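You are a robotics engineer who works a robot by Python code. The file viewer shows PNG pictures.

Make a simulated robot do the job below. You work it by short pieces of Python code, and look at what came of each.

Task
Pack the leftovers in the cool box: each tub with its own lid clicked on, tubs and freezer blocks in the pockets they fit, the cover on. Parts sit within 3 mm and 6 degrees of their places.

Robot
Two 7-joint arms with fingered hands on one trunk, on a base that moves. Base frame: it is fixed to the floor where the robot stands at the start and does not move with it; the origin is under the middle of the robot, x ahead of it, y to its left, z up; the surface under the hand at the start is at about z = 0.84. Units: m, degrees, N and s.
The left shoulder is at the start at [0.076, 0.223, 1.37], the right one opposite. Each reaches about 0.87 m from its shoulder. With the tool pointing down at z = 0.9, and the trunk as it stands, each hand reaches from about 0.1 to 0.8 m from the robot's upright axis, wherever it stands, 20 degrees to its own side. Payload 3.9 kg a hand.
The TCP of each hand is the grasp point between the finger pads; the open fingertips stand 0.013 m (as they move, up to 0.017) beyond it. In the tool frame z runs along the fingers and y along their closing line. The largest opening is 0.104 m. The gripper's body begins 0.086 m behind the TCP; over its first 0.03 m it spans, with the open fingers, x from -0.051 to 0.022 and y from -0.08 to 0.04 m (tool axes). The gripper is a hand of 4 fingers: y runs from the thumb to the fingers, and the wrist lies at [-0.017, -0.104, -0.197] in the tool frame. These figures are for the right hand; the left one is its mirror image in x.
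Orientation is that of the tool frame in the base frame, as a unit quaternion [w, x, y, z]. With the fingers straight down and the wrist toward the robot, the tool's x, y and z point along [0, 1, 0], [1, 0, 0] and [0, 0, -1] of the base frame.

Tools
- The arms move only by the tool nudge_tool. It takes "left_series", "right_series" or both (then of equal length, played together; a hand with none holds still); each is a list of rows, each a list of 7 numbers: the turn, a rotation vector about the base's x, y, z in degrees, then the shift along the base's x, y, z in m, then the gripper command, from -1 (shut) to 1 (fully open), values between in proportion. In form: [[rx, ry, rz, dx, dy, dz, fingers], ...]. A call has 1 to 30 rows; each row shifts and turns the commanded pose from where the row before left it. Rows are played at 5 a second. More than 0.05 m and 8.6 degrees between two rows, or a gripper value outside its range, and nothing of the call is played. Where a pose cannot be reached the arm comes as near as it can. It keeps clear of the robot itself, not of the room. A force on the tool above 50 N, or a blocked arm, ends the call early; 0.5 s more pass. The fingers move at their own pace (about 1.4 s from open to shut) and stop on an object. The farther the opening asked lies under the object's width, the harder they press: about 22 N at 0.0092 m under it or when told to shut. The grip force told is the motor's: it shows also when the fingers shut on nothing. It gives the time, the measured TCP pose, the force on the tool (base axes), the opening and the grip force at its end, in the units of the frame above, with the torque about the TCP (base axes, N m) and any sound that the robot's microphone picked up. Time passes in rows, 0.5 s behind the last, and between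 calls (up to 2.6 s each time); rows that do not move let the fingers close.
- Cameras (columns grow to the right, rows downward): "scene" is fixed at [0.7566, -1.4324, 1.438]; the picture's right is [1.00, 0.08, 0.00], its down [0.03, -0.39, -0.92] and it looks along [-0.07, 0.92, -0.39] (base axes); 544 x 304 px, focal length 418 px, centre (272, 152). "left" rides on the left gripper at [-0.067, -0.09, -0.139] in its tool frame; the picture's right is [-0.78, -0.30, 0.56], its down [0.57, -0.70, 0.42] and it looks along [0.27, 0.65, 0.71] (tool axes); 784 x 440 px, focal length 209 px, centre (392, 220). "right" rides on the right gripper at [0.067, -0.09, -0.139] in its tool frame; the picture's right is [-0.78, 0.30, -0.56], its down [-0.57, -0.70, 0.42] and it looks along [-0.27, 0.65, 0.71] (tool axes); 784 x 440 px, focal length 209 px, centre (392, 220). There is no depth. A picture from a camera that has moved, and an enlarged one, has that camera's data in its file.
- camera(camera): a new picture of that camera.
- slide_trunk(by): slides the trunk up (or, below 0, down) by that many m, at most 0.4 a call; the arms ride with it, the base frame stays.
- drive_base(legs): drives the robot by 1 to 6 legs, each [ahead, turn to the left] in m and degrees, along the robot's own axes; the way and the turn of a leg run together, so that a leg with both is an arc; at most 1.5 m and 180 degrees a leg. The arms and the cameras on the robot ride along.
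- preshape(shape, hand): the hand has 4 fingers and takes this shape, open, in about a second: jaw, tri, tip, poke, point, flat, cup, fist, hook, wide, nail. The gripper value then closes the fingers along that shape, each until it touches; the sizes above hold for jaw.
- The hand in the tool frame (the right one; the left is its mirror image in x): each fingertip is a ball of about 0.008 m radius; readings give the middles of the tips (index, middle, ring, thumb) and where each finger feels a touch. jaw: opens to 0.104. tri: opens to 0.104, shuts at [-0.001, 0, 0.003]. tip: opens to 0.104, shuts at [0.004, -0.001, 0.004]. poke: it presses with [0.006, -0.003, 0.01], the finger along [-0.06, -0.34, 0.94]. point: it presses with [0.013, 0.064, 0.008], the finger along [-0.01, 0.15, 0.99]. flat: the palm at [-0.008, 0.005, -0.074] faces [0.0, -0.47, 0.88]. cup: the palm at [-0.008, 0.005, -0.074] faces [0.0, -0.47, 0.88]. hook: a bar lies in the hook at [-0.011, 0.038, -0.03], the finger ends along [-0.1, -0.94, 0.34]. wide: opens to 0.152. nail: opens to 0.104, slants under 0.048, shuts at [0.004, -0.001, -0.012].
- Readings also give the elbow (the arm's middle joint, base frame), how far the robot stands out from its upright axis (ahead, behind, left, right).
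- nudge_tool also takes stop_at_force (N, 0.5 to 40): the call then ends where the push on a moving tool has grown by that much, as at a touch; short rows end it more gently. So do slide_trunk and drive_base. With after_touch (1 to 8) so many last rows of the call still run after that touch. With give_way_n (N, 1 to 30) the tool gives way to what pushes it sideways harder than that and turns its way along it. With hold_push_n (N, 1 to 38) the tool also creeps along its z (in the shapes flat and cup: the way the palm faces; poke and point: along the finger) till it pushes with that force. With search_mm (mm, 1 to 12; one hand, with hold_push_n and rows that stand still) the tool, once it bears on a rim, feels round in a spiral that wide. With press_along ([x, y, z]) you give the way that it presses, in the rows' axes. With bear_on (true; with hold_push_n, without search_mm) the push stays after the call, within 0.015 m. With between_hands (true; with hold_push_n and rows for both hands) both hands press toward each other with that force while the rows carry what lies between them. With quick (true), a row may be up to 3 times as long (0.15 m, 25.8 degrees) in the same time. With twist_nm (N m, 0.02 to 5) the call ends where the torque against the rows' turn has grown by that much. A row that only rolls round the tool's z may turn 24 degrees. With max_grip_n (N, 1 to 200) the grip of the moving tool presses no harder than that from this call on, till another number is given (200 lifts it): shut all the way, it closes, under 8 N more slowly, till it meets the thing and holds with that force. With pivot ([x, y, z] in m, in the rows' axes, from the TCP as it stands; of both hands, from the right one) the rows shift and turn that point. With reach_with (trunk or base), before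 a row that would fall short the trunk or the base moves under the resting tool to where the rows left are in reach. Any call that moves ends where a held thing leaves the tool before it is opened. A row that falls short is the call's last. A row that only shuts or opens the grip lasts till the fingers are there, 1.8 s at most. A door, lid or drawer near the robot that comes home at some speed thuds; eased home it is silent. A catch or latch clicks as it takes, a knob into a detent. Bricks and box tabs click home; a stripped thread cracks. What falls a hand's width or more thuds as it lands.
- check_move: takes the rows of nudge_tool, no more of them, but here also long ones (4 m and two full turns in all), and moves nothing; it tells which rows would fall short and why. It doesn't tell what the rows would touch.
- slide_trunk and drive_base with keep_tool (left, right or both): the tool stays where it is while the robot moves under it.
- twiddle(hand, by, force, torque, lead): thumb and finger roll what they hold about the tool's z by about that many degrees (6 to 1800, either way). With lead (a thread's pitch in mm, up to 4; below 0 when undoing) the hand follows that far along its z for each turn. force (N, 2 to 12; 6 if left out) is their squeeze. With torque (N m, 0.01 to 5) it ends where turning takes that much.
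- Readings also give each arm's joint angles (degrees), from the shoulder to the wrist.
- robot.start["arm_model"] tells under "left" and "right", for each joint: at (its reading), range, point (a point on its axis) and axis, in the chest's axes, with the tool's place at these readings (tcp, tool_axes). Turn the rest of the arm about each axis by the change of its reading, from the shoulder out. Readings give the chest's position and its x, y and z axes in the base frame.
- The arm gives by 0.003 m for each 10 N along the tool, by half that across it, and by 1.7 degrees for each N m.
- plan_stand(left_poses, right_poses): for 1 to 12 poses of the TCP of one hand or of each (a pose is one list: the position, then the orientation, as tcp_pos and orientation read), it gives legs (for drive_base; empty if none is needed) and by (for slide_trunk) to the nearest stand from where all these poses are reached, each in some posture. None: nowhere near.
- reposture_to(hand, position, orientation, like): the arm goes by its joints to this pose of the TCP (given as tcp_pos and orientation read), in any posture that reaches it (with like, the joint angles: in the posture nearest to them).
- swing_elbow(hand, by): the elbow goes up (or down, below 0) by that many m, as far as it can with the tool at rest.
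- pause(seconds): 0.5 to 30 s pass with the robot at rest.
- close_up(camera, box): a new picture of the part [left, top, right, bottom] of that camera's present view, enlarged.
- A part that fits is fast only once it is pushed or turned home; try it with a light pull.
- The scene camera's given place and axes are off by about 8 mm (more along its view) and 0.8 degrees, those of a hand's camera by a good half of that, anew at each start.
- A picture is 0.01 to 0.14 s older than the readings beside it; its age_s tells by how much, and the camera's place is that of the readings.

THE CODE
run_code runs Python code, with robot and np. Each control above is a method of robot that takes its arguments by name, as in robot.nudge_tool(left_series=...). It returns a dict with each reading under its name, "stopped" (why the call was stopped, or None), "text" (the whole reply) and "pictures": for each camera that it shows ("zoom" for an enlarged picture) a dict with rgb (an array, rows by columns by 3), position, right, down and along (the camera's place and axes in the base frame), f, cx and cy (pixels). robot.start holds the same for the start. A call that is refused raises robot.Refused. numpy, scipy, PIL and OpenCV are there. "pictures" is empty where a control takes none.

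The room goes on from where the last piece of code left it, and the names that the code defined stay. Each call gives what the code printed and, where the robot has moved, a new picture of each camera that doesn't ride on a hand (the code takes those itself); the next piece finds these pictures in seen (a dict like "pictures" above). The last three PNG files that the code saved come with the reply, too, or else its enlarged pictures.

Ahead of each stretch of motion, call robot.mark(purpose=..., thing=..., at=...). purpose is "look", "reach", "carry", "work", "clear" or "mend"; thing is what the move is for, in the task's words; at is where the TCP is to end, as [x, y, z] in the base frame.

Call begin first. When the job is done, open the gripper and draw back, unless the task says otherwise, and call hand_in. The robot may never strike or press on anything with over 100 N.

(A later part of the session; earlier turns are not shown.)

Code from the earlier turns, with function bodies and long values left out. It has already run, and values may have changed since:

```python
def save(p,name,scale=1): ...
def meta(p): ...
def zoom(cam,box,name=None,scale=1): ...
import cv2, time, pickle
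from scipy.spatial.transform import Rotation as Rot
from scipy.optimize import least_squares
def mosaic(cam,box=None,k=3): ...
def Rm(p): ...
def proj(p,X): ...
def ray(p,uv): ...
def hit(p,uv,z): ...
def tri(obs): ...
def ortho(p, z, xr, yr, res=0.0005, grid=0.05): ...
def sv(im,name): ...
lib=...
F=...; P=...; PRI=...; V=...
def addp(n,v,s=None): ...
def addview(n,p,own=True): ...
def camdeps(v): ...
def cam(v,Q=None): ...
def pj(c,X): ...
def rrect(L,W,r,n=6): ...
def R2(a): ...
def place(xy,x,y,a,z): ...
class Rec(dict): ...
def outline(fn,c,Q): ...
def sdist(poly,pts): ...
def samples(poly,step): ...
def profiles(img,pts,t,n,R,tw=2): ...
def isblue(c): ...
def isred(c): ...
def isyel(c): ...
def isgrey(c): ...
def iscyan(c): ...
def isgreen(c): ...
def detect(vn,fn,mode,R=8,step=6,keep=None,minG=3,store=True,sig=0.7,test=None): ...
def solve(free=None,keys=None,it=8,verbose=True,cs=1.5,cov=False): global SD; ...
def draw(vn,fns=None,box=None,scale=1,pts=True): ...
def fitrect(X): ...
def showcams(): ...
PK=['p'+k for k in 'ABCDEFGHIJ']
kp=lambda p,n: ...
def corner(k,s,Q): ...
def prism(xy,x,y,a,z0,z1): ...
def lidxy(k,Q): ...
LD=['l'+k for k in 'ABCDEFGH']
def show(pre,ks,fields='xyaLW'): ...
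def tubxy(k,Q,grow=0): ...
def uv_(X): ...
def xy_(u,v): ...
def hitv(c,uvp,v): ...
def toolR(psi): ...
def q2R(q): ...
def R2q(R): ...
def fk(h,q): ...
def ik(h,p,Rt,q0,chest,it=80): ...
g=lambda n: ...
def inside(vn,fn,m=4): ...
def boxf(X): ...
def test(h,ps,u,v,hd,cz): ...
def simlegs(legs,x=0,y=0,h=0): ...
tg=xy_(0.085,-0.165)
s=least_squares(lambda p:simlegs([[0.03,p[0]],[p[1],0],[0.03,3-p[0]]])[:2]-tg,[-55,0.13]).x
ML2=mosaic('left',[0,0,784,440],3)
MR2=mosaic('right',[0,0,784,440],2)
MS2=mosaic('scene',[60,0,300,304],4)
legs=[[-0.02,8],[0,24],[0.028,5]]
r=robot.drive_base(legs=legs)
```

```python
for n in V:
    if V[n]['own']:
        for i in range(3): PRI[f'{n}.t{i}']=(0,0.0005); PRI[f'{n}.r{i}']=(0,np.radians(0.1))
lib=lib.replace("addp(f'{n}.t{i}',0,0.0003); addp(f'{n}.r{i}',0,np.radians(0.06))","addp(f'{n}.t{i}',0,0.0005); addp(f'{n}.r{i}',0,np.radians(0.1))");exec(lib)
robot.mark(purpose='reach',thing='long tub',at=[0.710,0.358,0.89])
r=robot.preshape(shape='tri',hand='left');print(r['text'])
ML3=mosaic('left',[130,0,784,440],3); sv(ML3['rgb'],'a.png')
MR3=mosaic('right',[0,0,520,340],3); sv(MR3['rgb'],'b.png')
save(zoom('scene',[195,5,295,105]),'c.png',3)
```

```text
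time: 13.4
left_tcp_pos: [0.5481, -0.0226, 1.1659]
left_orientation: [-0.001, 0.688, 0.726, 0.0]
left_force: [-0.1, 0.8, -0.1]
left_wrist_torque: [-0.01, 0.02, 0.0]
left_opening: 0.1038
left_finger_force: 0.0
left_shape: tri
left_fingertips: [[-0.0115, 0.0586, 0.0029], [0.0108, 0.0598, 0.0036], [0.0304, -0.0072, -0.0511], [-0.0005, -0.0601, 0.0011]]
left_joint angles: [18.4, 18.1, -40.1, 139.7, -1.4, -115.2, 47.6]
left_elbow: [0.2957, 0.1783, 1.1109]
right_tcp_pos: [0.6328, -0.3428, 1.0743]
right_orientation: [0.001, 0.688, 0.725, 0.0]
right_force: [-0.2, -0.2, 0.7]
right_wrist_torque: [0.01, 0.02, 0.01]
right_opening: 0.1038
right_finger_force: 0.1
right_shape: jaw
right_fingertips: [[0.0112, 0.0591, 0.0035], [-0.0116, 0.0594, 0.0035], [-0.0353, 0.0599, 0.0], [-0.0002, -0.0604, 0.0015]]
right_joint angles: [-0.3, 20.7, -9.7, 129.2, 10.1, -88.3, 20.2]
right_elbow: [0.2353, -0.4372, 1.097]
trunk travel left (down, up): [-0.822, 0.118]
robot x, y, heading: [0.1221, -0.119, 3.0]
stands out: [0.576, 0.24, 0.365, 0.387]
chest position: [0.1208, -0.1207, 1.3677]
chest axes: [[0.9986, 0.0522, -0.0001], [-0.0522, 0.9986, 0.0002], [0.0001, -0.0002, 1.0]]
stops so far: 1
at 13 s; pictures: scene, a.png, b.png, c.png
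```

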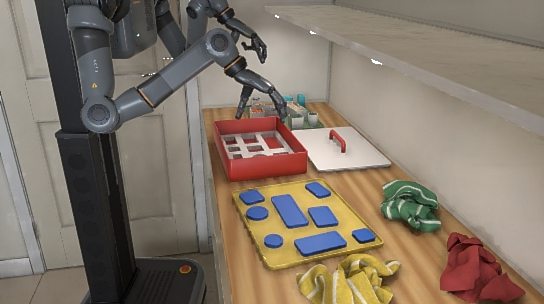

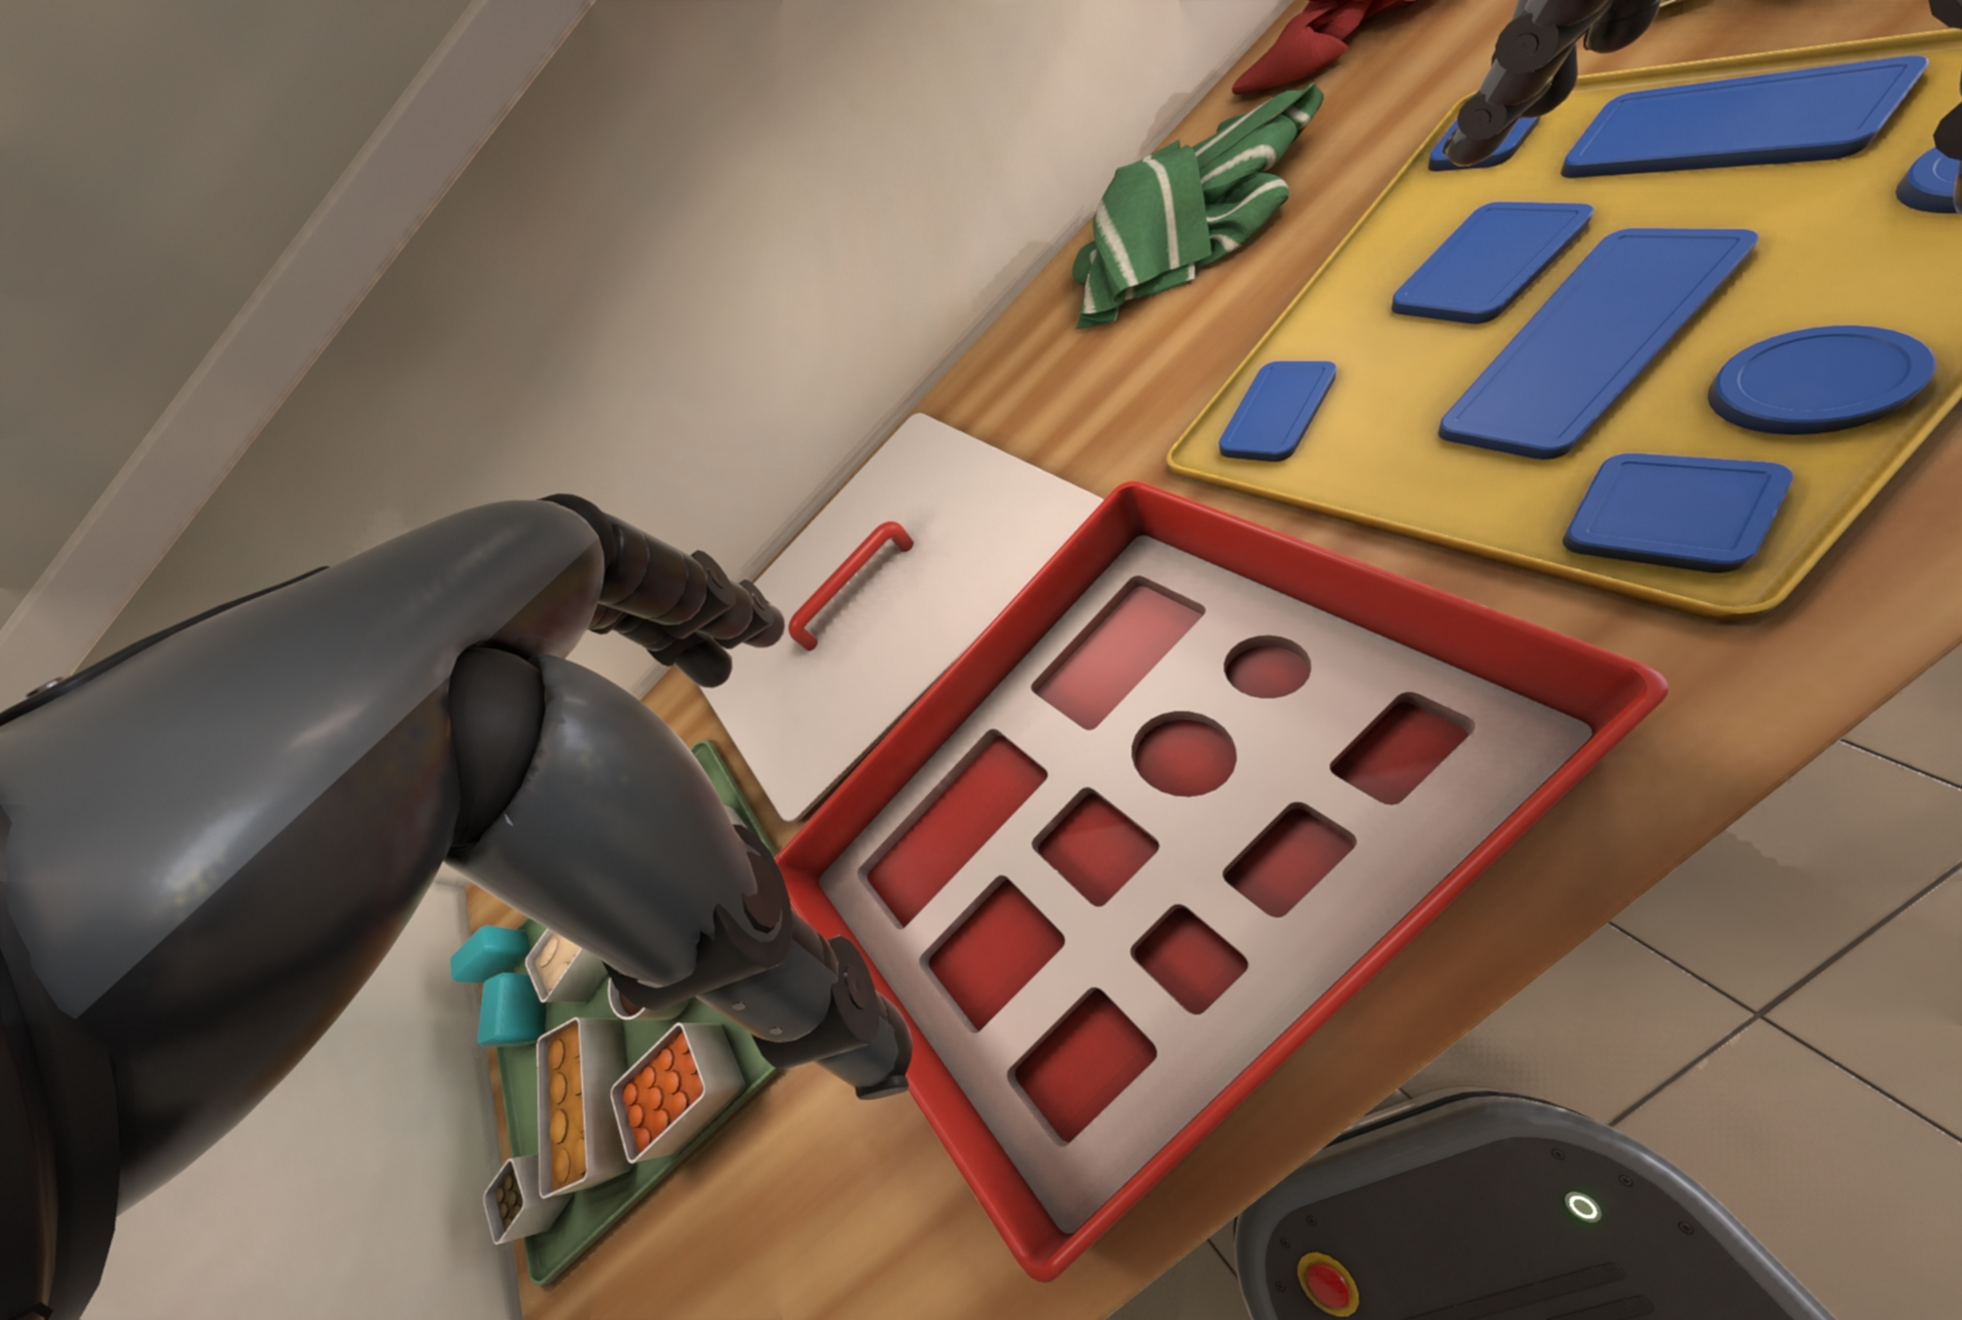

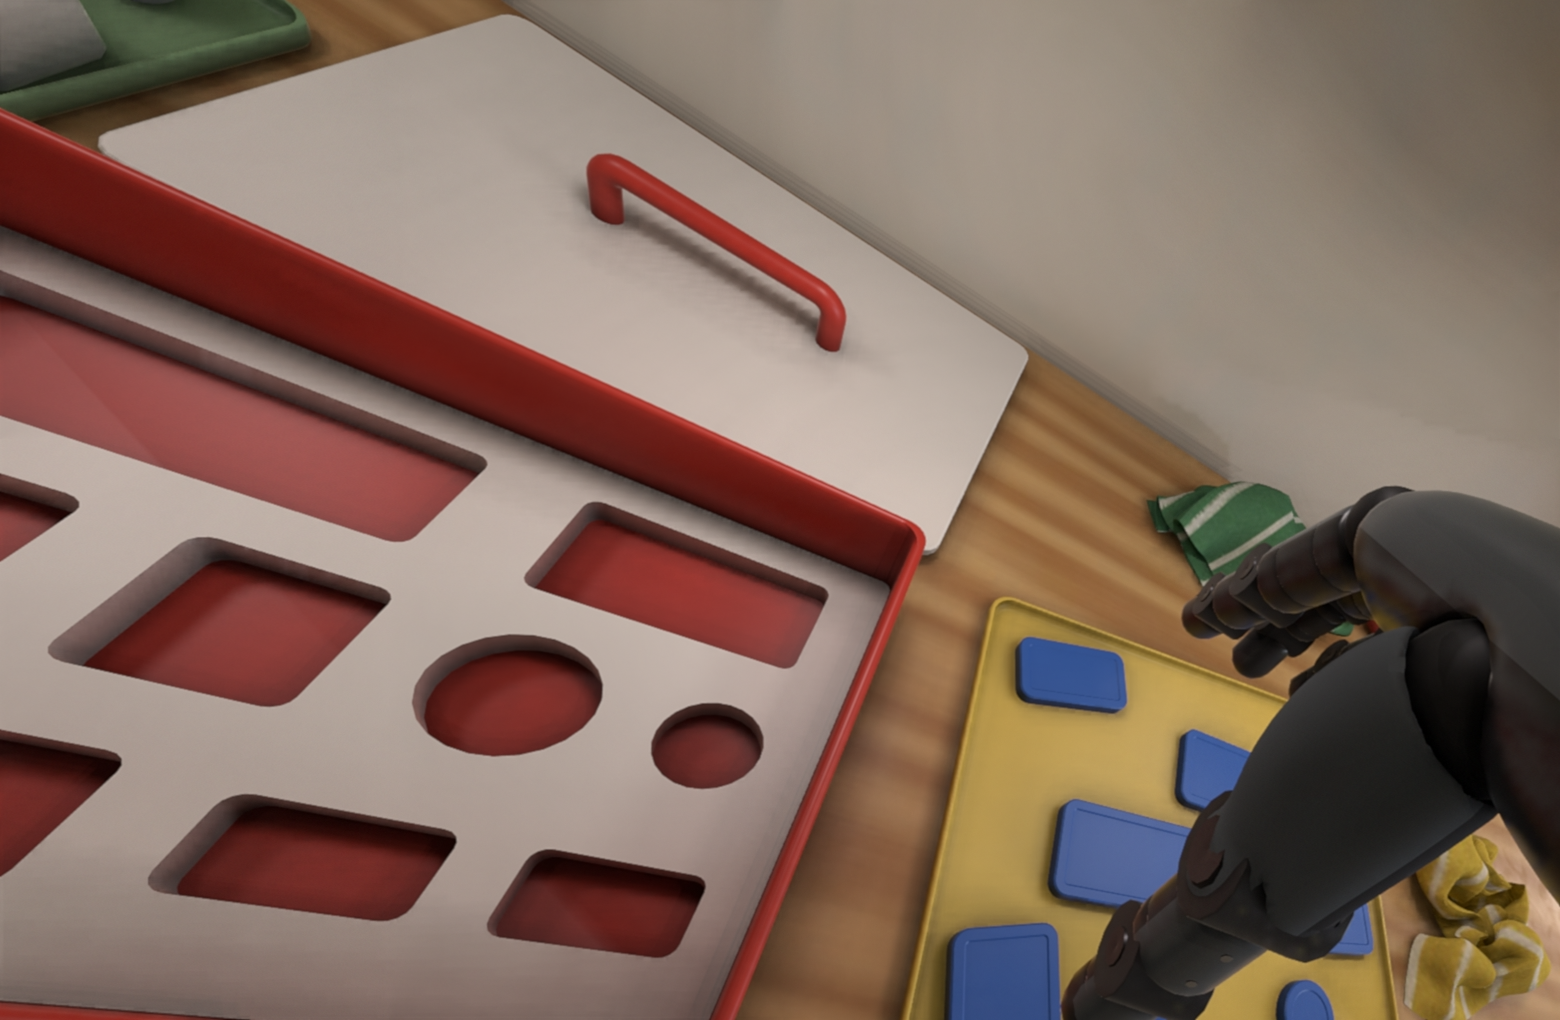

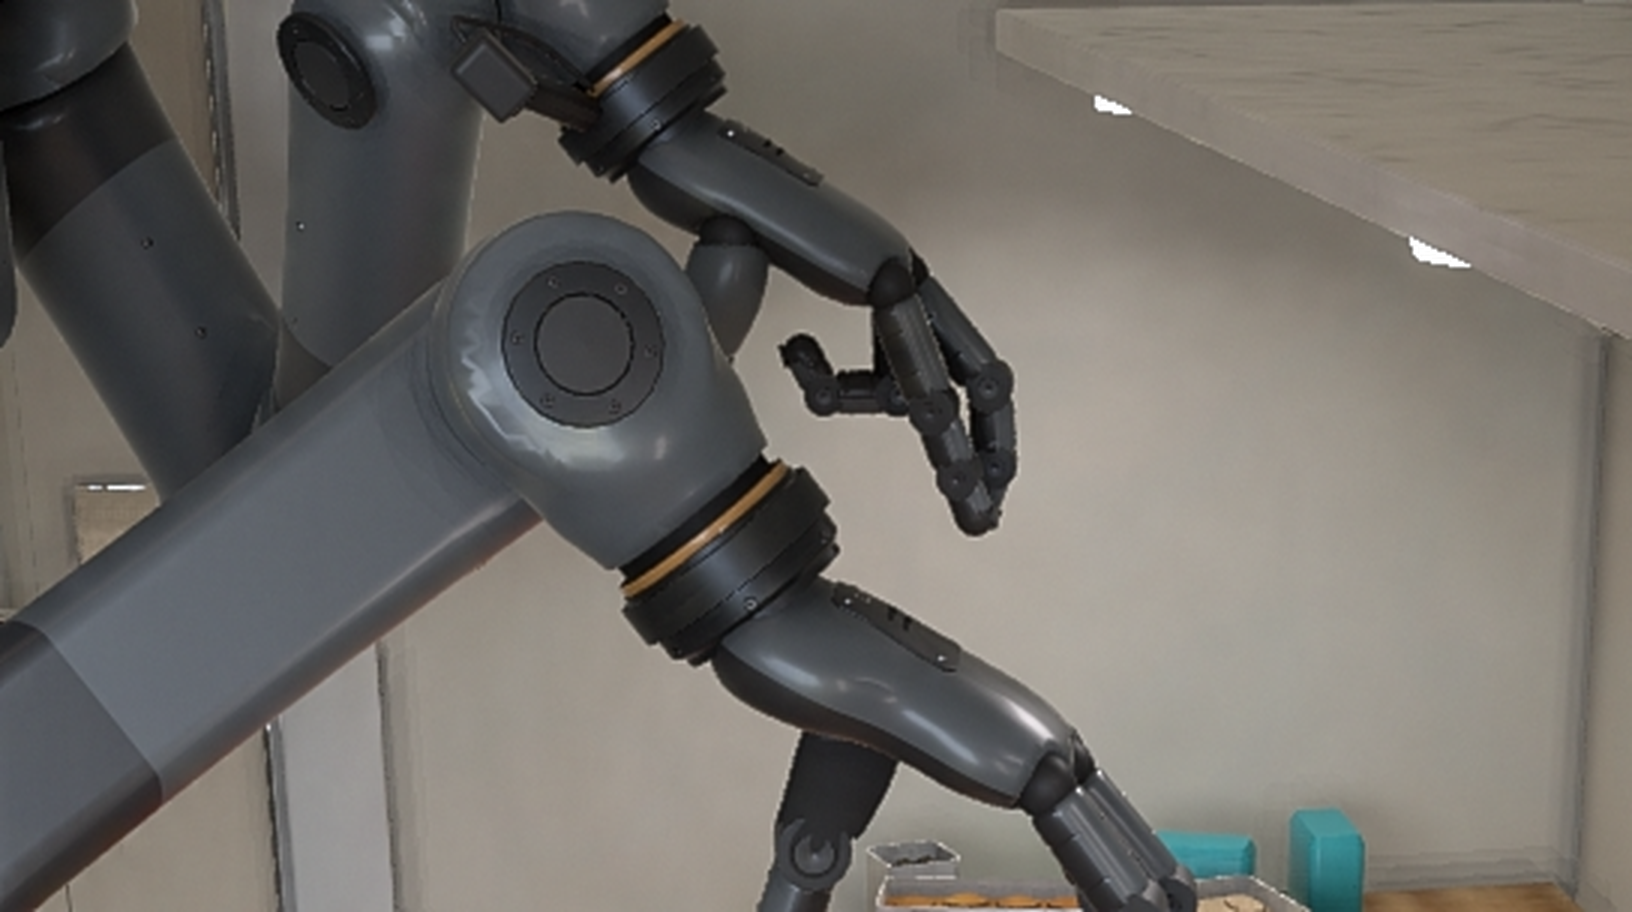

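```python
addview('L3',ML3);addview('R3',MR3)
for R_ in(8,3):
    for f in LD: detect('L3',f,'lid',R=R_,step=5);detect('R3',f,'lid',R=R_,step=5)
    for f in PK: detect('L3',f,'pocket',R=R_,step=6);detect('R3',f,'pocket',R=R_,step=6)
    for f in('tB','tC','tH'): detect('L3',f,'ridge',R=R_,step=4)
    solve(cs=R_/2.5)
showcams();show('t','ABCH','xya')
lib3=r'''
from scipy.spatial.transform import Slerp
LOG=globals().get('LOG',[])
def upd(r):
    global last; last=r; LOG.append({k:v for k,v in r.items() if k not in('pictures',)})
    return r
def pose(h,r=None):
    r=r or last; return np.array(r[h+'_tcp_pos']),q2R(r[h+'_orientation'])
def G(op): return float(np.clip(op/0.052-1,-1,1))
def psi_of(R): return np.degrees(np.arctan2(R[1,1],R[0,1]))
def brief(r,hs=('left','right')):
    for h in hs:
        p,R=pose(h,r); tl=np.degrees(Rot.from_matrix(toolR(psi_of(R)).T@R).as_rotvec())
        print(h,'t=%.1f'%r['time'],p,'psi %.2f'%psi_of(R),'tilt',tl[:2].round(2),'F',r[h+'_force'],'T',r[h+'_wrist_torque'],'open',r[h+'_opening'],'grip',r[h+'_finger_force'],'elbow uv',uv_(r[h+'_elbow'])[0].round(3),'q',r[h+'_joint angles'])
    known=('left_','right_','time','trunk travel','robot x','stands out','chest','stops so far')
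    for l in r['text'].split('\n'):
        if not l.startswith(known) or 'touch' in l.split(':')[0] or 'mean' in l.split(':')[0]: print('   >',l)
def curve(pts,blend):
    pts=[np.array(p,float) for p in pts]; out=[pts[0]]; tag=[0.]
    for i in range(1,len(pts)-1):
        a,b,c=pts[i-1],pts[i],pts[i+1]; l1,l2=np.linalg.norm(b-a),np.linalg.norm(c-b)
        bl=blend[i-1] if np.ndim(blend) else blend
        d1=min(bl,l1*(1 if i==1 else .5)*.999); d2=min(bl,l2*(1 if i==len(pts)-2 else .5)*.999)
        p0=b+(a-b)/l1*d1; p2=b+(c-b)/l2*d2
        for t in np.linspace(0,1,21): out.append((1-t)**2*p0+2*t*(1-t)*b+t*t*p2)
    out.append(pts[-1]); out=np.array(out); s=np.r_[0,np.cumsum(np.linalg.norm(np.diff(out,axis=0),axis=1))]
    return out,s
def prof(n,ramp=2.5):
    k=np.arange(n)+0.5; v=np.minimum(1,np.minimum(k,n-k)/ramp); return np.r_[0,np.cumsum(v)]/v.sum()
def plan(p0,R0,via,R1,g0,g1=None,n=None,blend=0.05,rot=(0,1),gw=(0,1),vmax=0.042,wmax=7.5):
    out,s=curve([p0]+list(via),blend); rv=Rot.from_matrix(R1@R0.T).as_rotvec()
    if g1 is None: g1=g0
    def build(n):
        f=prof(n); pos=np.stack([np.interp(f*s[-1],s,out[:,i]) for i in range(3)],1)
        fr=np.clip((f-rot[0])/(rot[1]-rot[0]),0,1); fg=np.clip((f-gw[0])/(gw[1]-gw[0]),0,1)
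        return np.c_[np.diff(fr)[:,None]*np.degrees(rv),np.diff(pos,axis=0),(g0+(g1-g0)*fg)[1:]]
    if n: return build(n)
    for n in range(2,60):
        rows=build(n)
        if np.linalg.norm(rows[:,3:6],axis=1).max()<=vmax and np.linalg.norm(rows[:,:3],axis=1).max()<=wmax: return rows
def nudge(left=None,right=None,**kw):
    a={}
    if left is not None and right is not None:
        left,right=np.array(left,float),np.array(right,float); n=max(len(left),len(right))
        pad=lambda r:np.vstack([r]+[[0,0,0,0,0,0,r[-1,6]]]*(n-len(r)))
        left,right=pad(left),pad(right)
    if left is not None: a['left_series']=np.round(np.array(left,float),5).tolist()
    if right is not None: a['right_series']=np.round(np.array(right,float),5).tolist()
    r=upd(robot.nudge_tool(**a,**kw)); brief(r,[h for h in('left','right') if h+'_series' in a]); return r
def check(left=None,right=None):
    a={}
    if left is not None and right is not None:
        left,right=np.array(left,float),np.array(right,float); n=max(len(left),len(right))
        pad=lambda r:np.vstack([r]+[[0,0,0,0,0,0,r[-1,6]]]*(n-len(r)))
        left,right=pad(left),pad(right)
    if left is not None: a['left_series']=np.round(np.array(left,float),5).tolist()
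    if right is not None: a['right_series']=np.round(np.array(right,float),5).tolist()
    r=robot.check_move(**a); print(r['text']); return r
'''
exec(lib3); upd(r)
pl,Rl=pose('left');pr,Rr=pose('right')
rowsL=plan(pl,Rl,[[0.63,0.16,1.01],[*g('tA'),0.955]],toolR(28.3),1,G(0.070),blend=0.15)
rowsR=plan(pr,Rr,[[0.43,-0.52,1.05]],toolR(28),1,n=len(rowsL))
print(len(rowsL));check(rowsL,rowsR)
```

```text
{'R0': (1817, 0.09), 'L0': (1621, 0.09), 'S0': (1091, 0.14), 'S0t': (779, 0.25), 'L2': (822, 0.18), 'R2': (580, 0.19), 'L3': (1513, 0.12), 'R3': (1051, 0.12)}
{'R0': (1817, 0.09), 'L0': (1621, 0.09), 'S0': (1091, 0.14), 'S0t': (779, 0.25), 'L2': (822, 0.18), 'R2': (580, 0.18), 'L3': (1544, 0.12), 'R3': (1071, 0.12)}
scene [-2.6204 -2.9505  3.9443] [-0.1117 -0.1041 -0.1362] sd [2.8 1.6 3.4] [0.02 0.1  0.04]
left [-1.653  -3.4963  6.6645] [-0.2948 -0.0342  0.0702] sd [1.3 1.3 1.3] [0.08 0.08 0.09]
right [-0.5459  0.5198  1.0579] [ 0.1041 -0.0122 -0.2531] sd [1.3 1.3 1.3] [0.08 0.07 0.09]
tA x=710.9 y=358.0 a=118.3
tB x=572.5 y=391.3 a=1.1
tC x=552.2 y=289.9 a=106.2
tH x=525.9 y=459.1 a=27.5
14
every row is in reach
left fingertips at the last pose, as now bent (base frame): [[0.769, 0.375, 0.951], [0.759, 0.396, 0.95], [0.691, 0.381, 1.004], [0.658, 0.33, 0.953]]
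right fingertips at the last pose, as now bent (base frame): [[0.476, -0.482, 1.047], [0.488, -0.502, 1.046], [0.499, -0.523, 1.05], [0.377, -0.549, 1.049]]
at 13 s; pictures: scene
```

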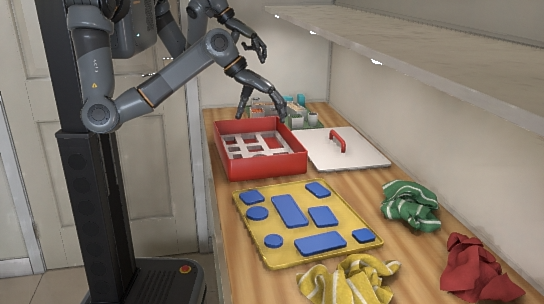

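```python
robot.mark(purpose='reach',thing='long tub',at=[*g('tA'),0.955])
r=nudge(rowsL,rowsR);print(r['left_fingertips'])
ML4=mosaic('left',[200,0,720,440],3); sv(ML4['rgb'],'a.png')
MR4=mosaic('right',[0,0,520,340],3); sv(MR4['rgb'],'b.png')
Z4=zoom('scene',[240,55,331,106],'c.png',3)
```

```text
left t=16.8 [0.7112 0.3581 0.9531] psi 28.25 tilt [ 0.04 -0.16] F [0.9, 0.0, 1.3] T [-0.01, 0.0, 0.01] open 0.0679 grip 0.0 elbow uv [0.33  0.187 1.145] q [12.9, 34.9, -8.3, 82.6, 15.1, -60.5, 37.1]
right t=16.8 [ 0.4298 -0.5209  1.0504] psi 27.90 tilt [0.06 0.1 ] F [0.2, -0.3, -0.3] T [0.0, -0.01, -0.02] open 0.1038 grip 0.0 elbow uv [-0.053 -0.419  1.128] q [-32.4, 13.1, 37.8, 141.6, 60.4, -91.2, -38.4]
   > left joints allow a turn about the tool's z of: [90.0, -100.0]
   > right joints allow a turn about the tool's z of: [10.0, -190.0]
[[-0.0108, 0.0418, 0.004], [0.0107, 0.042, 0.0034], [0.0304, -0.0073, -0.0535], [0.0001, -0.0435, 0.0032]]
at 17 s; pictures: scene, a.png, b.png, c.png
```

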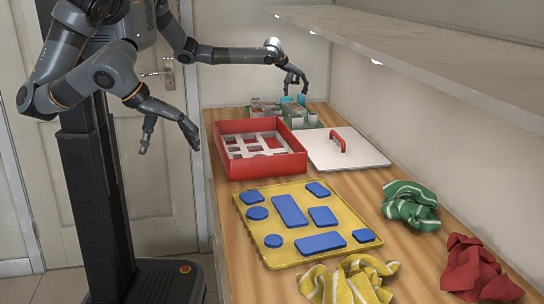

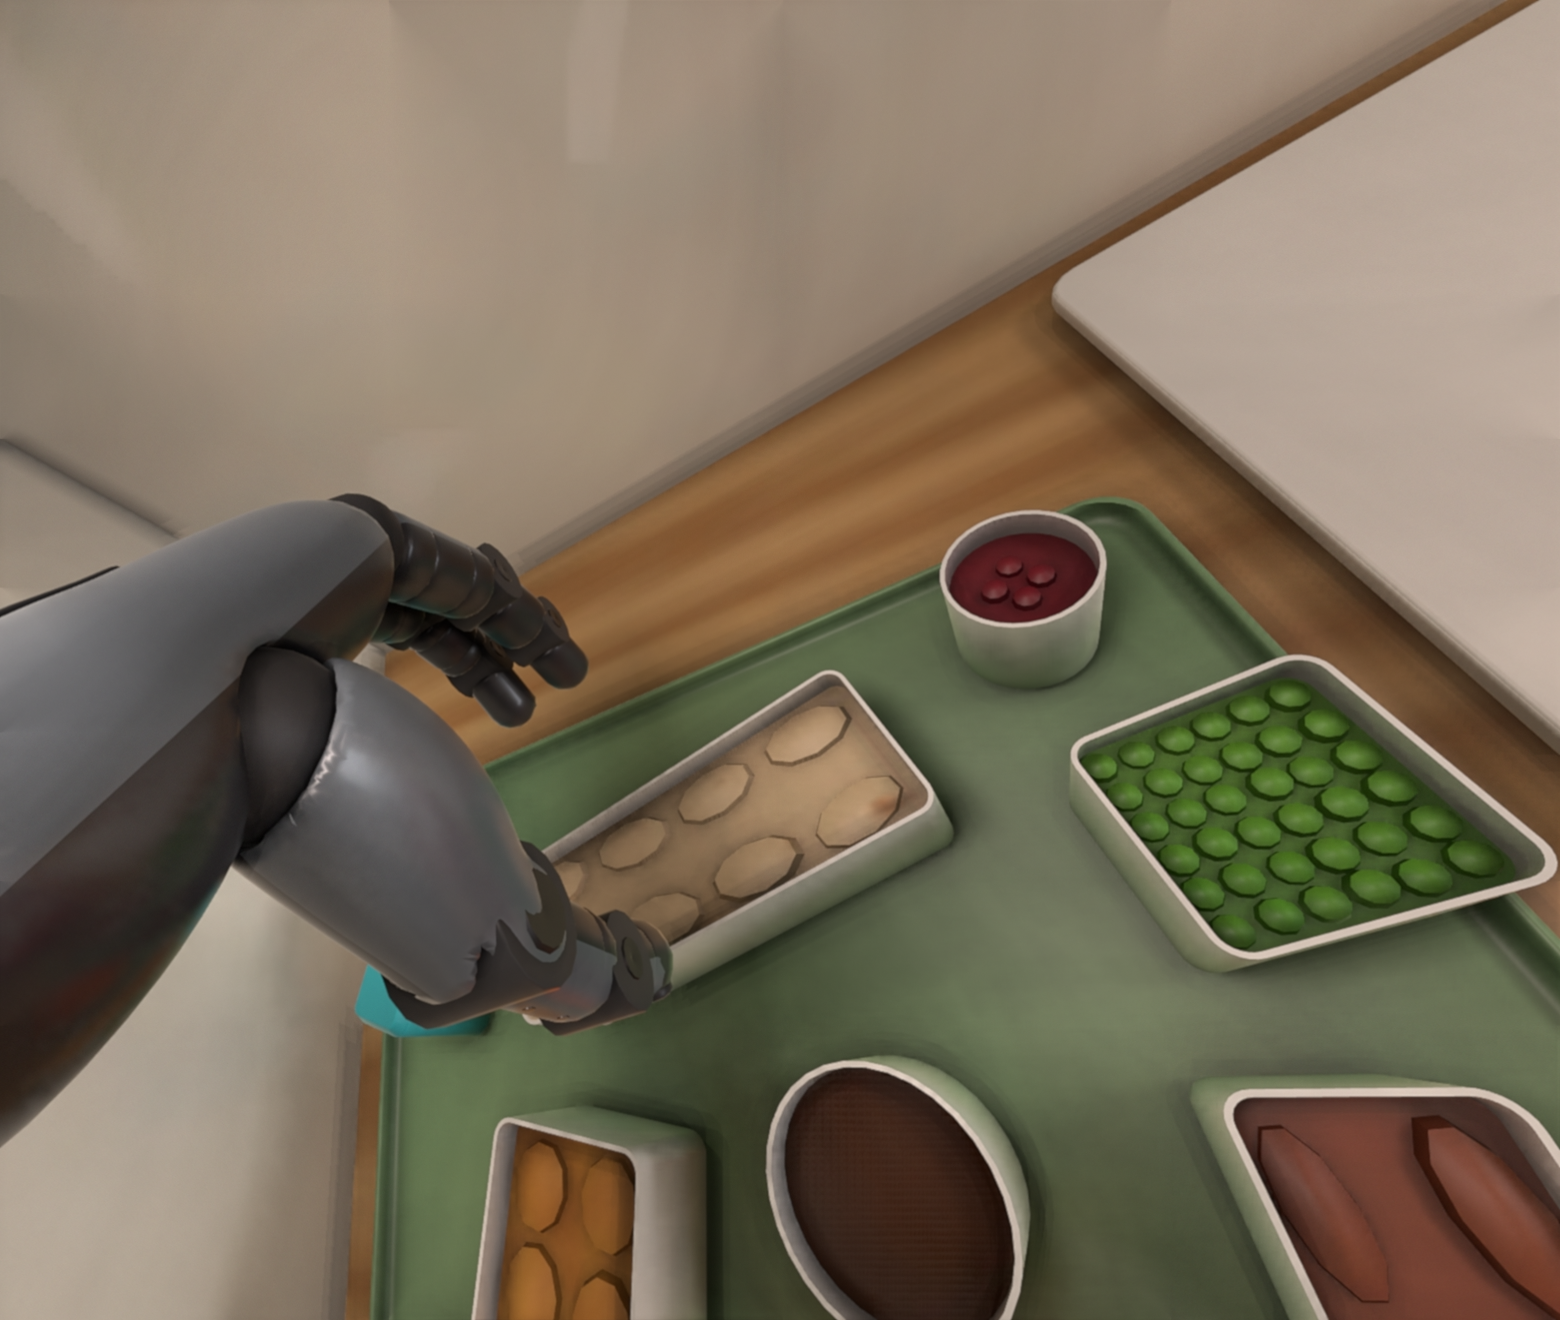

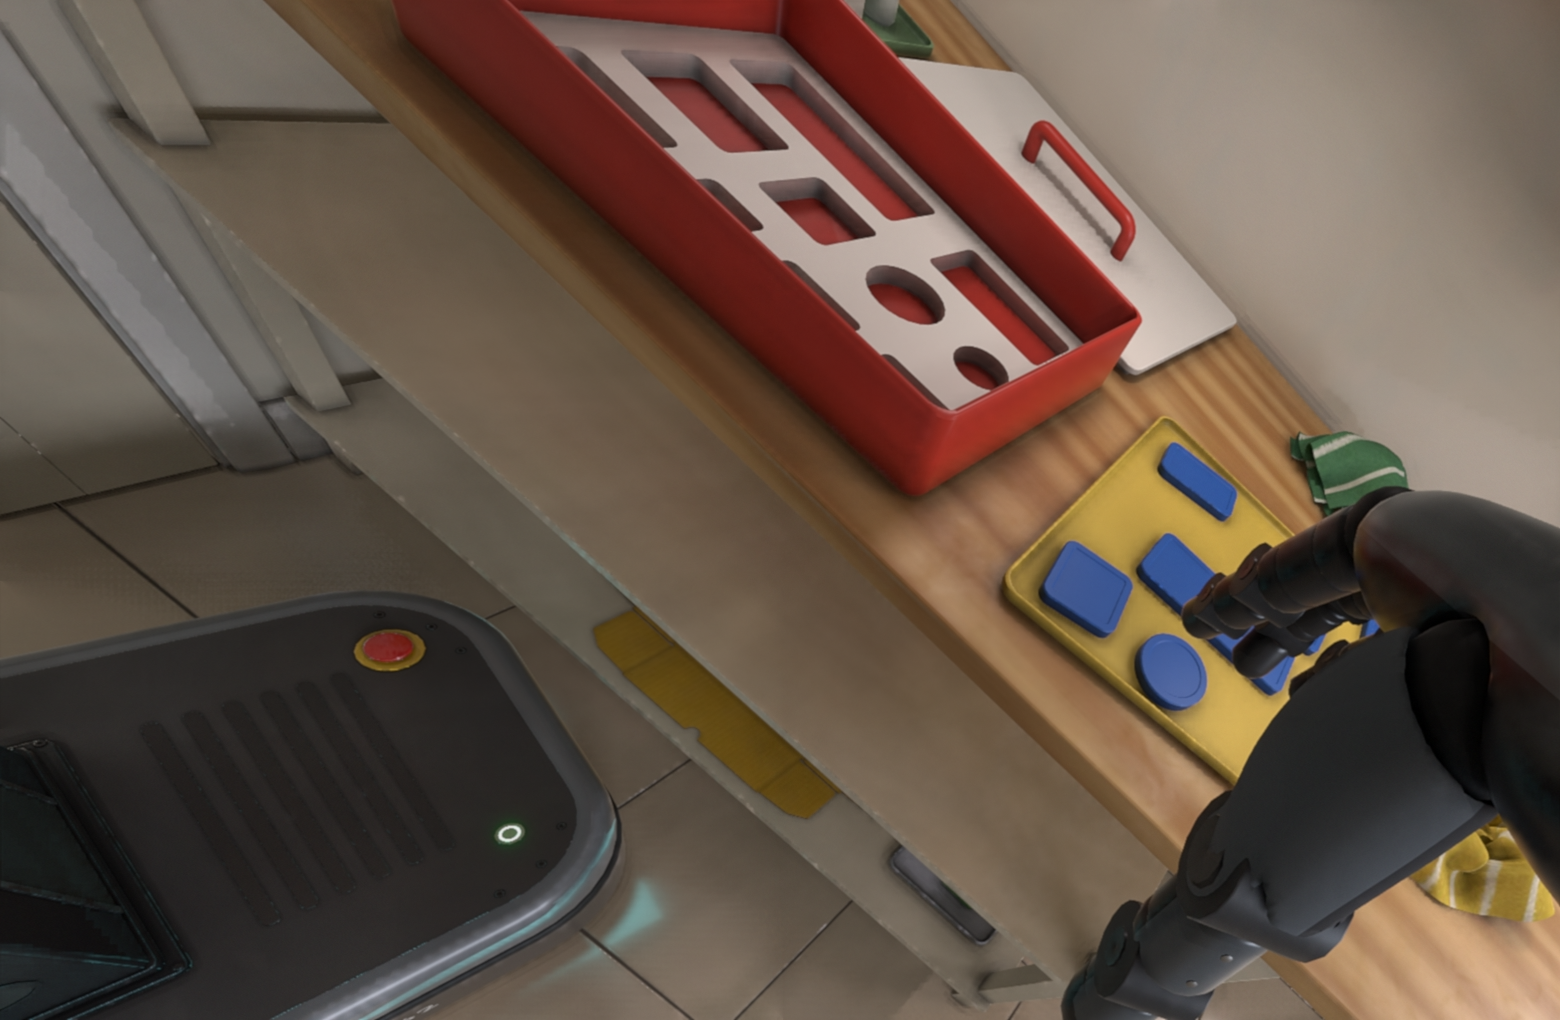

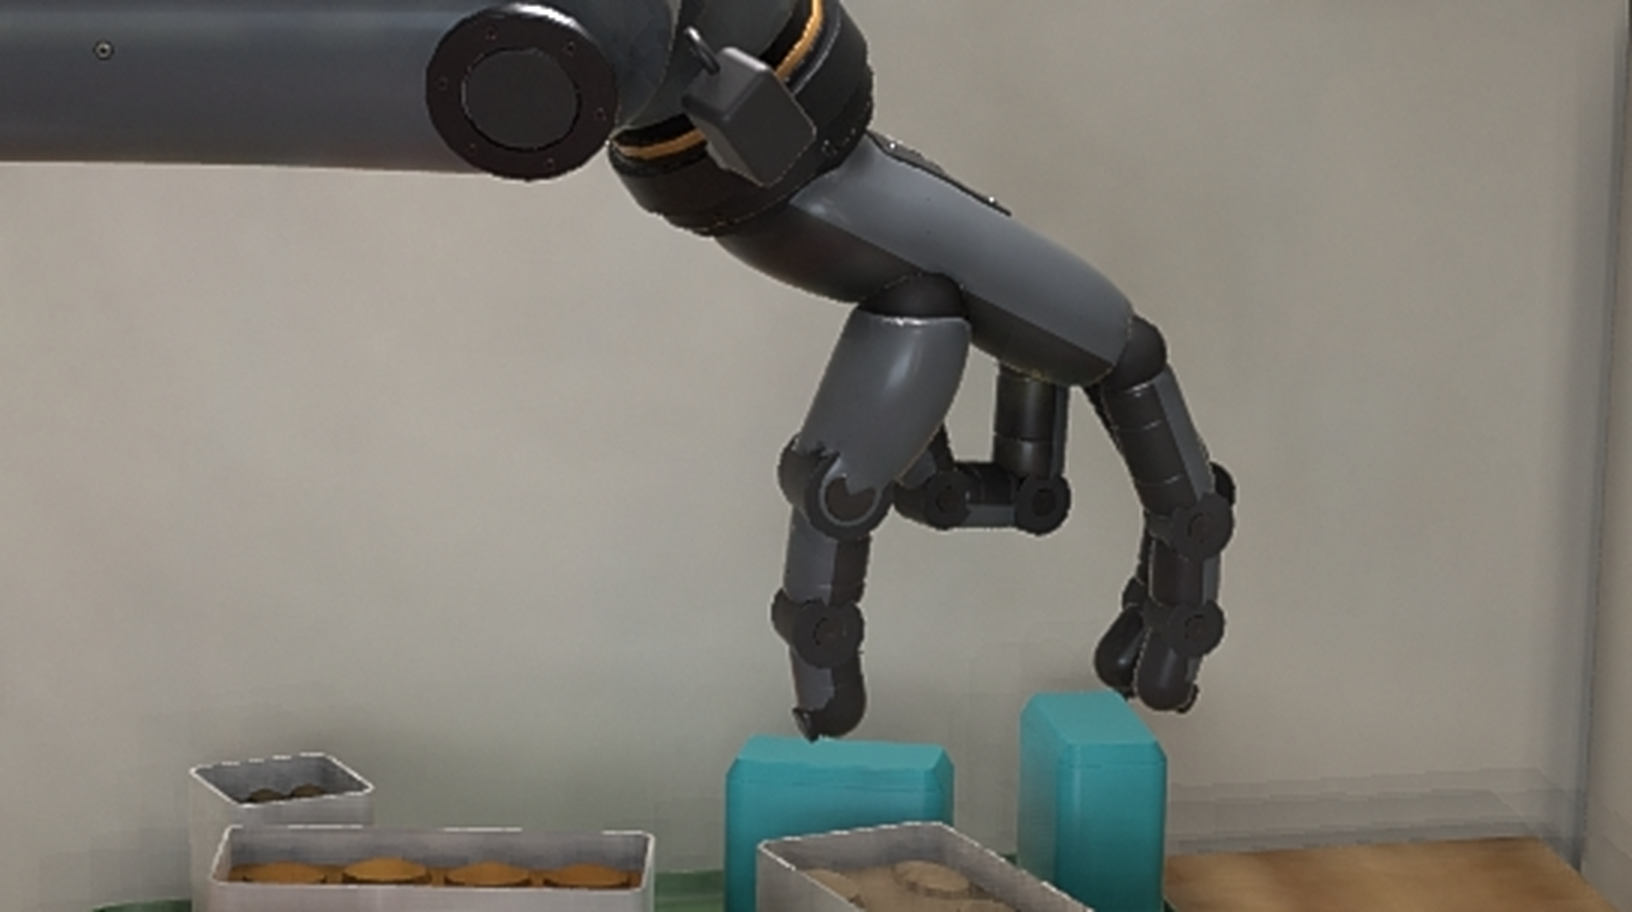

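```python
addview('L4',ML4);addview('R4',MR4)
for R_ in(10,4):
    for f in('tA','tB','tD','tE','tF','tG'): detect('L4',f,'ridge',R=R_,step=8)
    for f in('lD','lE','lG','lA'): detect('R4',f,'lid',R=R_,step=4)
    for f in('pA','pB','pC','pD','pE'): detect('R4',f,'pocket',R=R_,step=5,keep=inside('R4','rimi',8))
    solve(cs=R_/2.5)
solve();showcams();show('t','ABCDEFGH','xya');print({k:round(P[k],4) for k in('ins.z','ytray.z','lid.h','box.zt','tub.h','tub.clr')},SD['tA.x'],SD['tA.y'],SD['ins.z'])
Z4['cam']='scene';c=cam(Z4);p,R=pose('left')
def intool(uv,x):
    d=ray(c,np.array(uv)/3)@R;o=(c['position']-p)@R; return ((o+d*(x-o[0])/d[0])*1000).round(1)
for n,uv,x in[('i tip',(1165,682),-.0108),('i dip face',(1197,627),-.021),('i pip face',(1207,523),-.023),('i mcp',(1130,350),-.014),('m tip',(1125,655),.0107),('m pip edge',(1235,490),0.001),('i nail',(1198,692),-.014),('i dip edge',(1224,627),-.021),('th tip',(832,705),0),('th ip face',(826,632),-.011),('th mcp face',(849,497),-.015),('th nail',(793,715),0.003),('th ip edge',(771,615),.011),('th mcp edge',(778,465),.015)]: print(n,intool(uv,x))
sv(draw('L4',box=[450,480,1560,1320],scale=1.5),'a.png')
```

```text
{'R0': (1817, 0.1), 'L0': (1621, 0.09), 'S0': (1091, 0.14), 'S0t': (779, 0.26), 'L2': (822, 0.18), 'R2': (580, 0.18), 'L3': (1544, 0.12), 'R3': (1071, 0.12), 'L4': (499, 0.21), 'R4': (589, 0.2)}
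{'R0': (1817, 0.1), 'L0': (1621, 0.09), 'S0': (1091, 0.14), 'S0t': (779, 0.26), 'L2': (822, 0.18), 'R2': (580, 0.17), 'L3': (1544, 0.12), 'R3': (1071, 0.12), 'L4': (486, 0.17), 'R4': (585, 0.19)}
{'R0': (1817, 0.1), 'L0': (1621, 0.09), 'S0': (1091, 0.14), 'S0t': (779, 0.26), 'L2': (822, 0.18), 'R2': (580, 0.17), 'L3': (1544, 0.11), 'R3': (1071, 0.12), 'L4': (486, 0.17), 'R4': (585, 0.19)}
scene [-4.5    -3.4767  7.903 ] [-0.1129 -0.0873 -0.1252] sd [1.6 1.4 1.7] [0.02 0.06 0.03]
left [-1.1482 -2.711   6.5846] [-0.2588 -0.0268  0.0918] sd [1.  0.9 1.2] [0.06 0.06 0.06]
right [-1.3575  1.2223  0.4095] [ 0.1166 -0.0083 -0.2431] sd [1.  0.9 1.2] [0.06 0.06 0.07]
tA x=709.4 y=356.3 a=118.2
tB x=571.4 y=390.2 a=1.0
tC x=551.2 y=288.9 a=106.2
tD x=719.7 y=215.3 a=21.5
tE x=631.1 y=302.9 a=0.0
tF x=790.3 y=249.2 a=0.0
tG x=629.3 y=213.1 a=10.0
tH x=525.0 y=457.5 a=27.5
{'ins.z': np.float64(0.8621), 'ytray.z': np.float64(0.8461), 'lid.h': np.float64(0.0093), 'box.zt': np.float64(0.9189), 'tub.h': np.float64(0.0498), 'tub.clr': np.float64(0.0038)} 0.0008712057426621303 0.0009097025212021389 0.0014831094342945958
i tip [-10.8  43.2   1.6]
i dip face [-21.   46.1 -14.3]
i pip face [-23.   46.8 -40.5]
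i mcp [-14.   29.  -82.4]
m tip [10.7 43.4  0.1]
m pip edge [  1.   67.3 -41.3]
i nail [-14.   50.8   4.2]
i dip edge [-21.   53.6 -13.5]
th tip [  0.  -42.2   0.9]
th ip face [-11.  -49.4 -20.6]
th mcp face [-15.  -45.7 -54.1]
th nail [  3.  -51.2   3.1]
th ip edge [ 11.  -53.6 -20. ]
th mcp edge [ 15.  -50.3 -55.6]
at 17 s; pictures: a.png
```

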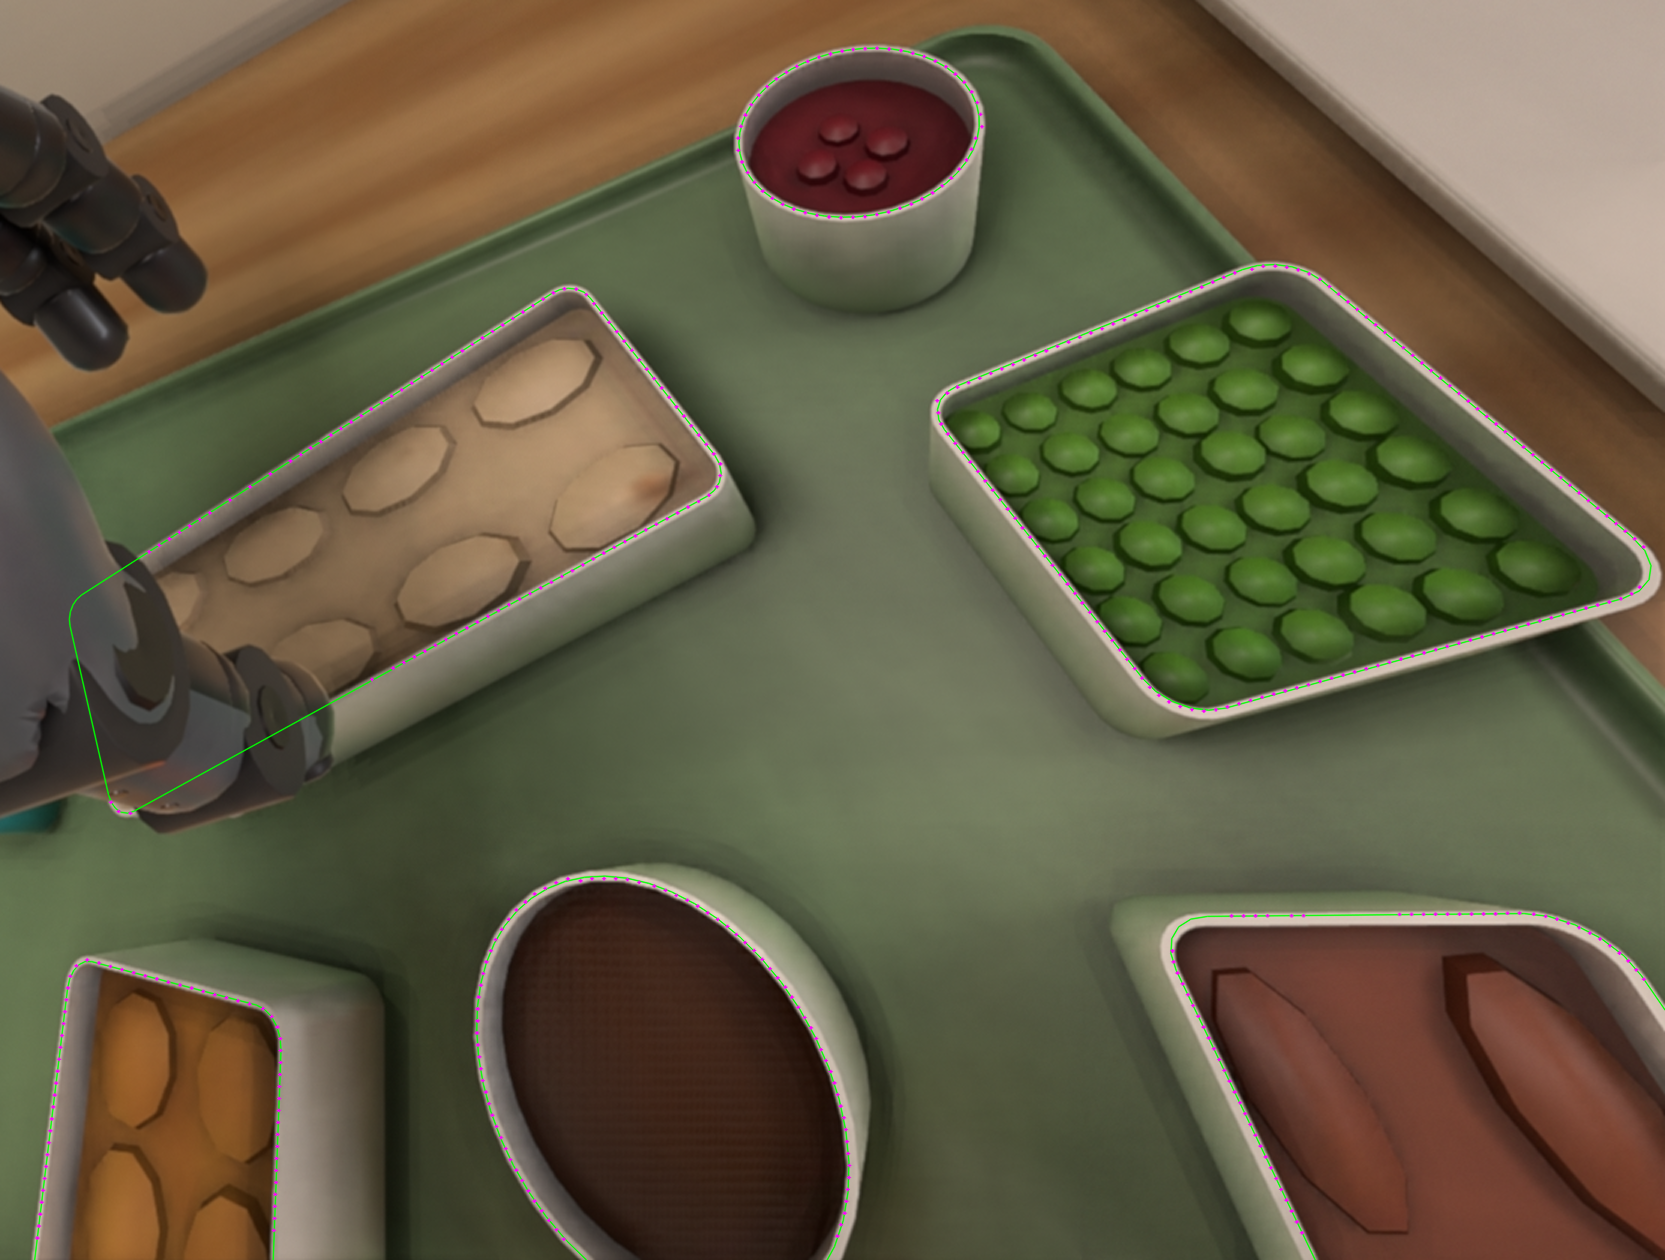

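```python
lib4=r'''
def toolpose(vn,Q=None):
    Q=Q or P; v=V[vn]; p,R=v['tool']
    t=np.array([Q[f'{vn}.t{i}'] for i in range(3)]); r=np.array([Q[f'{vn}.r{i}'] for i in range(3)])
    D=v['R0']@cv2.Rodrigues(r)[0]@v['R0'].T
    return v['p0']+v['R0']@t+D@(p-v['p0']),D@R
def settool(vn,r=None):
    v=V[vn]; h=v['cam']; m=MOUNT[h]
    R=v['R0']@m[1].T; v['tool']=(v['p0']-R@m[0],R)
    if r is not None: v['tips']=np.array(r[h+'_fingertips'])
def ballfeat(name,hv,i,seen,rn):
    def f(Q):
        p,R=toolpose(hv,Q); X=p+R@V[hv]['tips'][i]; d=X-V[seen]['p0']; D=np.linalg.norm(d); d=d/D
        a=np.cross(d,[0,0,1.]); a/=np.linalg.norm(a); b=np.cross(d,a); t=np.linspace(0,2*np.pi,40,endpoint=False)
        return X+Q[rn]*1.002*(np.cos(t)[:,None]*a+np.sin(t)[:,None]*b),False
    F[name]=f
'''
exec(lib4)
s0=robot.start; MOUNT={}
for h,vs in(('left',[('L0',s0),('L3',LOG[0]),('L4',LOG[1])]),('right',[('R0',s0),('R3',LOG[0]),('R4',LOG[1])])):
    ts=[];Rs=[]
    for vn,rr in vs:
        p,R=pose(h,rr); ts.append(R.T@(V[vn]['p0']-p)); Rs.append(R.T@V[vn]['R0'])
    print(np.array(ts)); MOUNT[h]=(np.mean(ts,0),Rot.from_matrix(Rs).mean().as_matrix())
    print(np.degrees((Rot.from_matrix(Rs)*Rot.from_matrix(MOUNT[h][1]).inv()).as_rotvec()))
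    for vn,rr in vs: settool(vn,rr)
Z4u=dict(Z4,rgb=cv2.resize(np.asarray(Z4['rgb']).astype(np.uint8),None,fx=2,fy=2,interpolation=cv2.INTER_CUBIC),f=Z4['f']*2,cx=Z4['cx']*2,cy=Z4['cy']*2);addview('S4',Z4u)
addp('tip.r',0.0078,0.001);addp('th.r',0.0088,0.001)
balls=[('L4',0,'S4'),('L4',1,'S4'),('L4',3,'S4'),('L4',0,'L4'),('L4',1,'L4'),('L3',0,'L3'),('L3',1,'L3'),('R3',0,'L3'),('R0',3,'S0'),('R0',2,'S0'),('L0',0,'S0'),('R0',0,'R0'),('R0',1,'R0'),('R3',0,'R3'),('R3',1,'R3'),('L3',3,'L3'),('R0',0,'L0'),('L4',3,'L4')]
tiles=[]
for hv,i,sn in balls:
    n=f'b{hv}{i}{sn}'; ballfeat(n,hv,i,sn,'th.r' if i==3 else 'tip.r'); o=outline(n,cam(sn),P); c=o.mean(0); w=np.ptp(o[:,0])*1.1
    im=draw(sn,[n],box=[c[0]-w,c[1]-w,c[0]+w,c[1]+w],scale=150/w); im=cv2.resize((255*(im/255)**0.6).astype(np.uint8),(300,300)); cv2.putText(im,n,(2,14),0,.5,(255,255,0),1); tiles.append(im)
sv(np.vstack([np.hstack(tiles[i:i+6]) for i in(0,6,12)]),'a.png')
```

```text
[[-0.0677 -0.0891 -0.139 ]
 [-0.0661 -0.089  -0.1386]
 [-0.0667 -0.0888 -0.1389]]
[[ 0.0703  0.1599  0.0148]
 [-0.1352 -0.059   0.0251]
 [ 0.0649 -0.1009 -0.04  ]]
[[ 0.0689 -0.0904 -0.141 ]
 [ 0.0671 -0.0893 -0.1405]
 [ 0.067  -0.0896 -0.14  ]]
[[-0.0563  0.0159 -0.0068]
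 [ 0.022   0.0293 -0.0162]
 [ 0.0344 -0.0453  0.023 ]]
at 17 s; pictures: a.png
```

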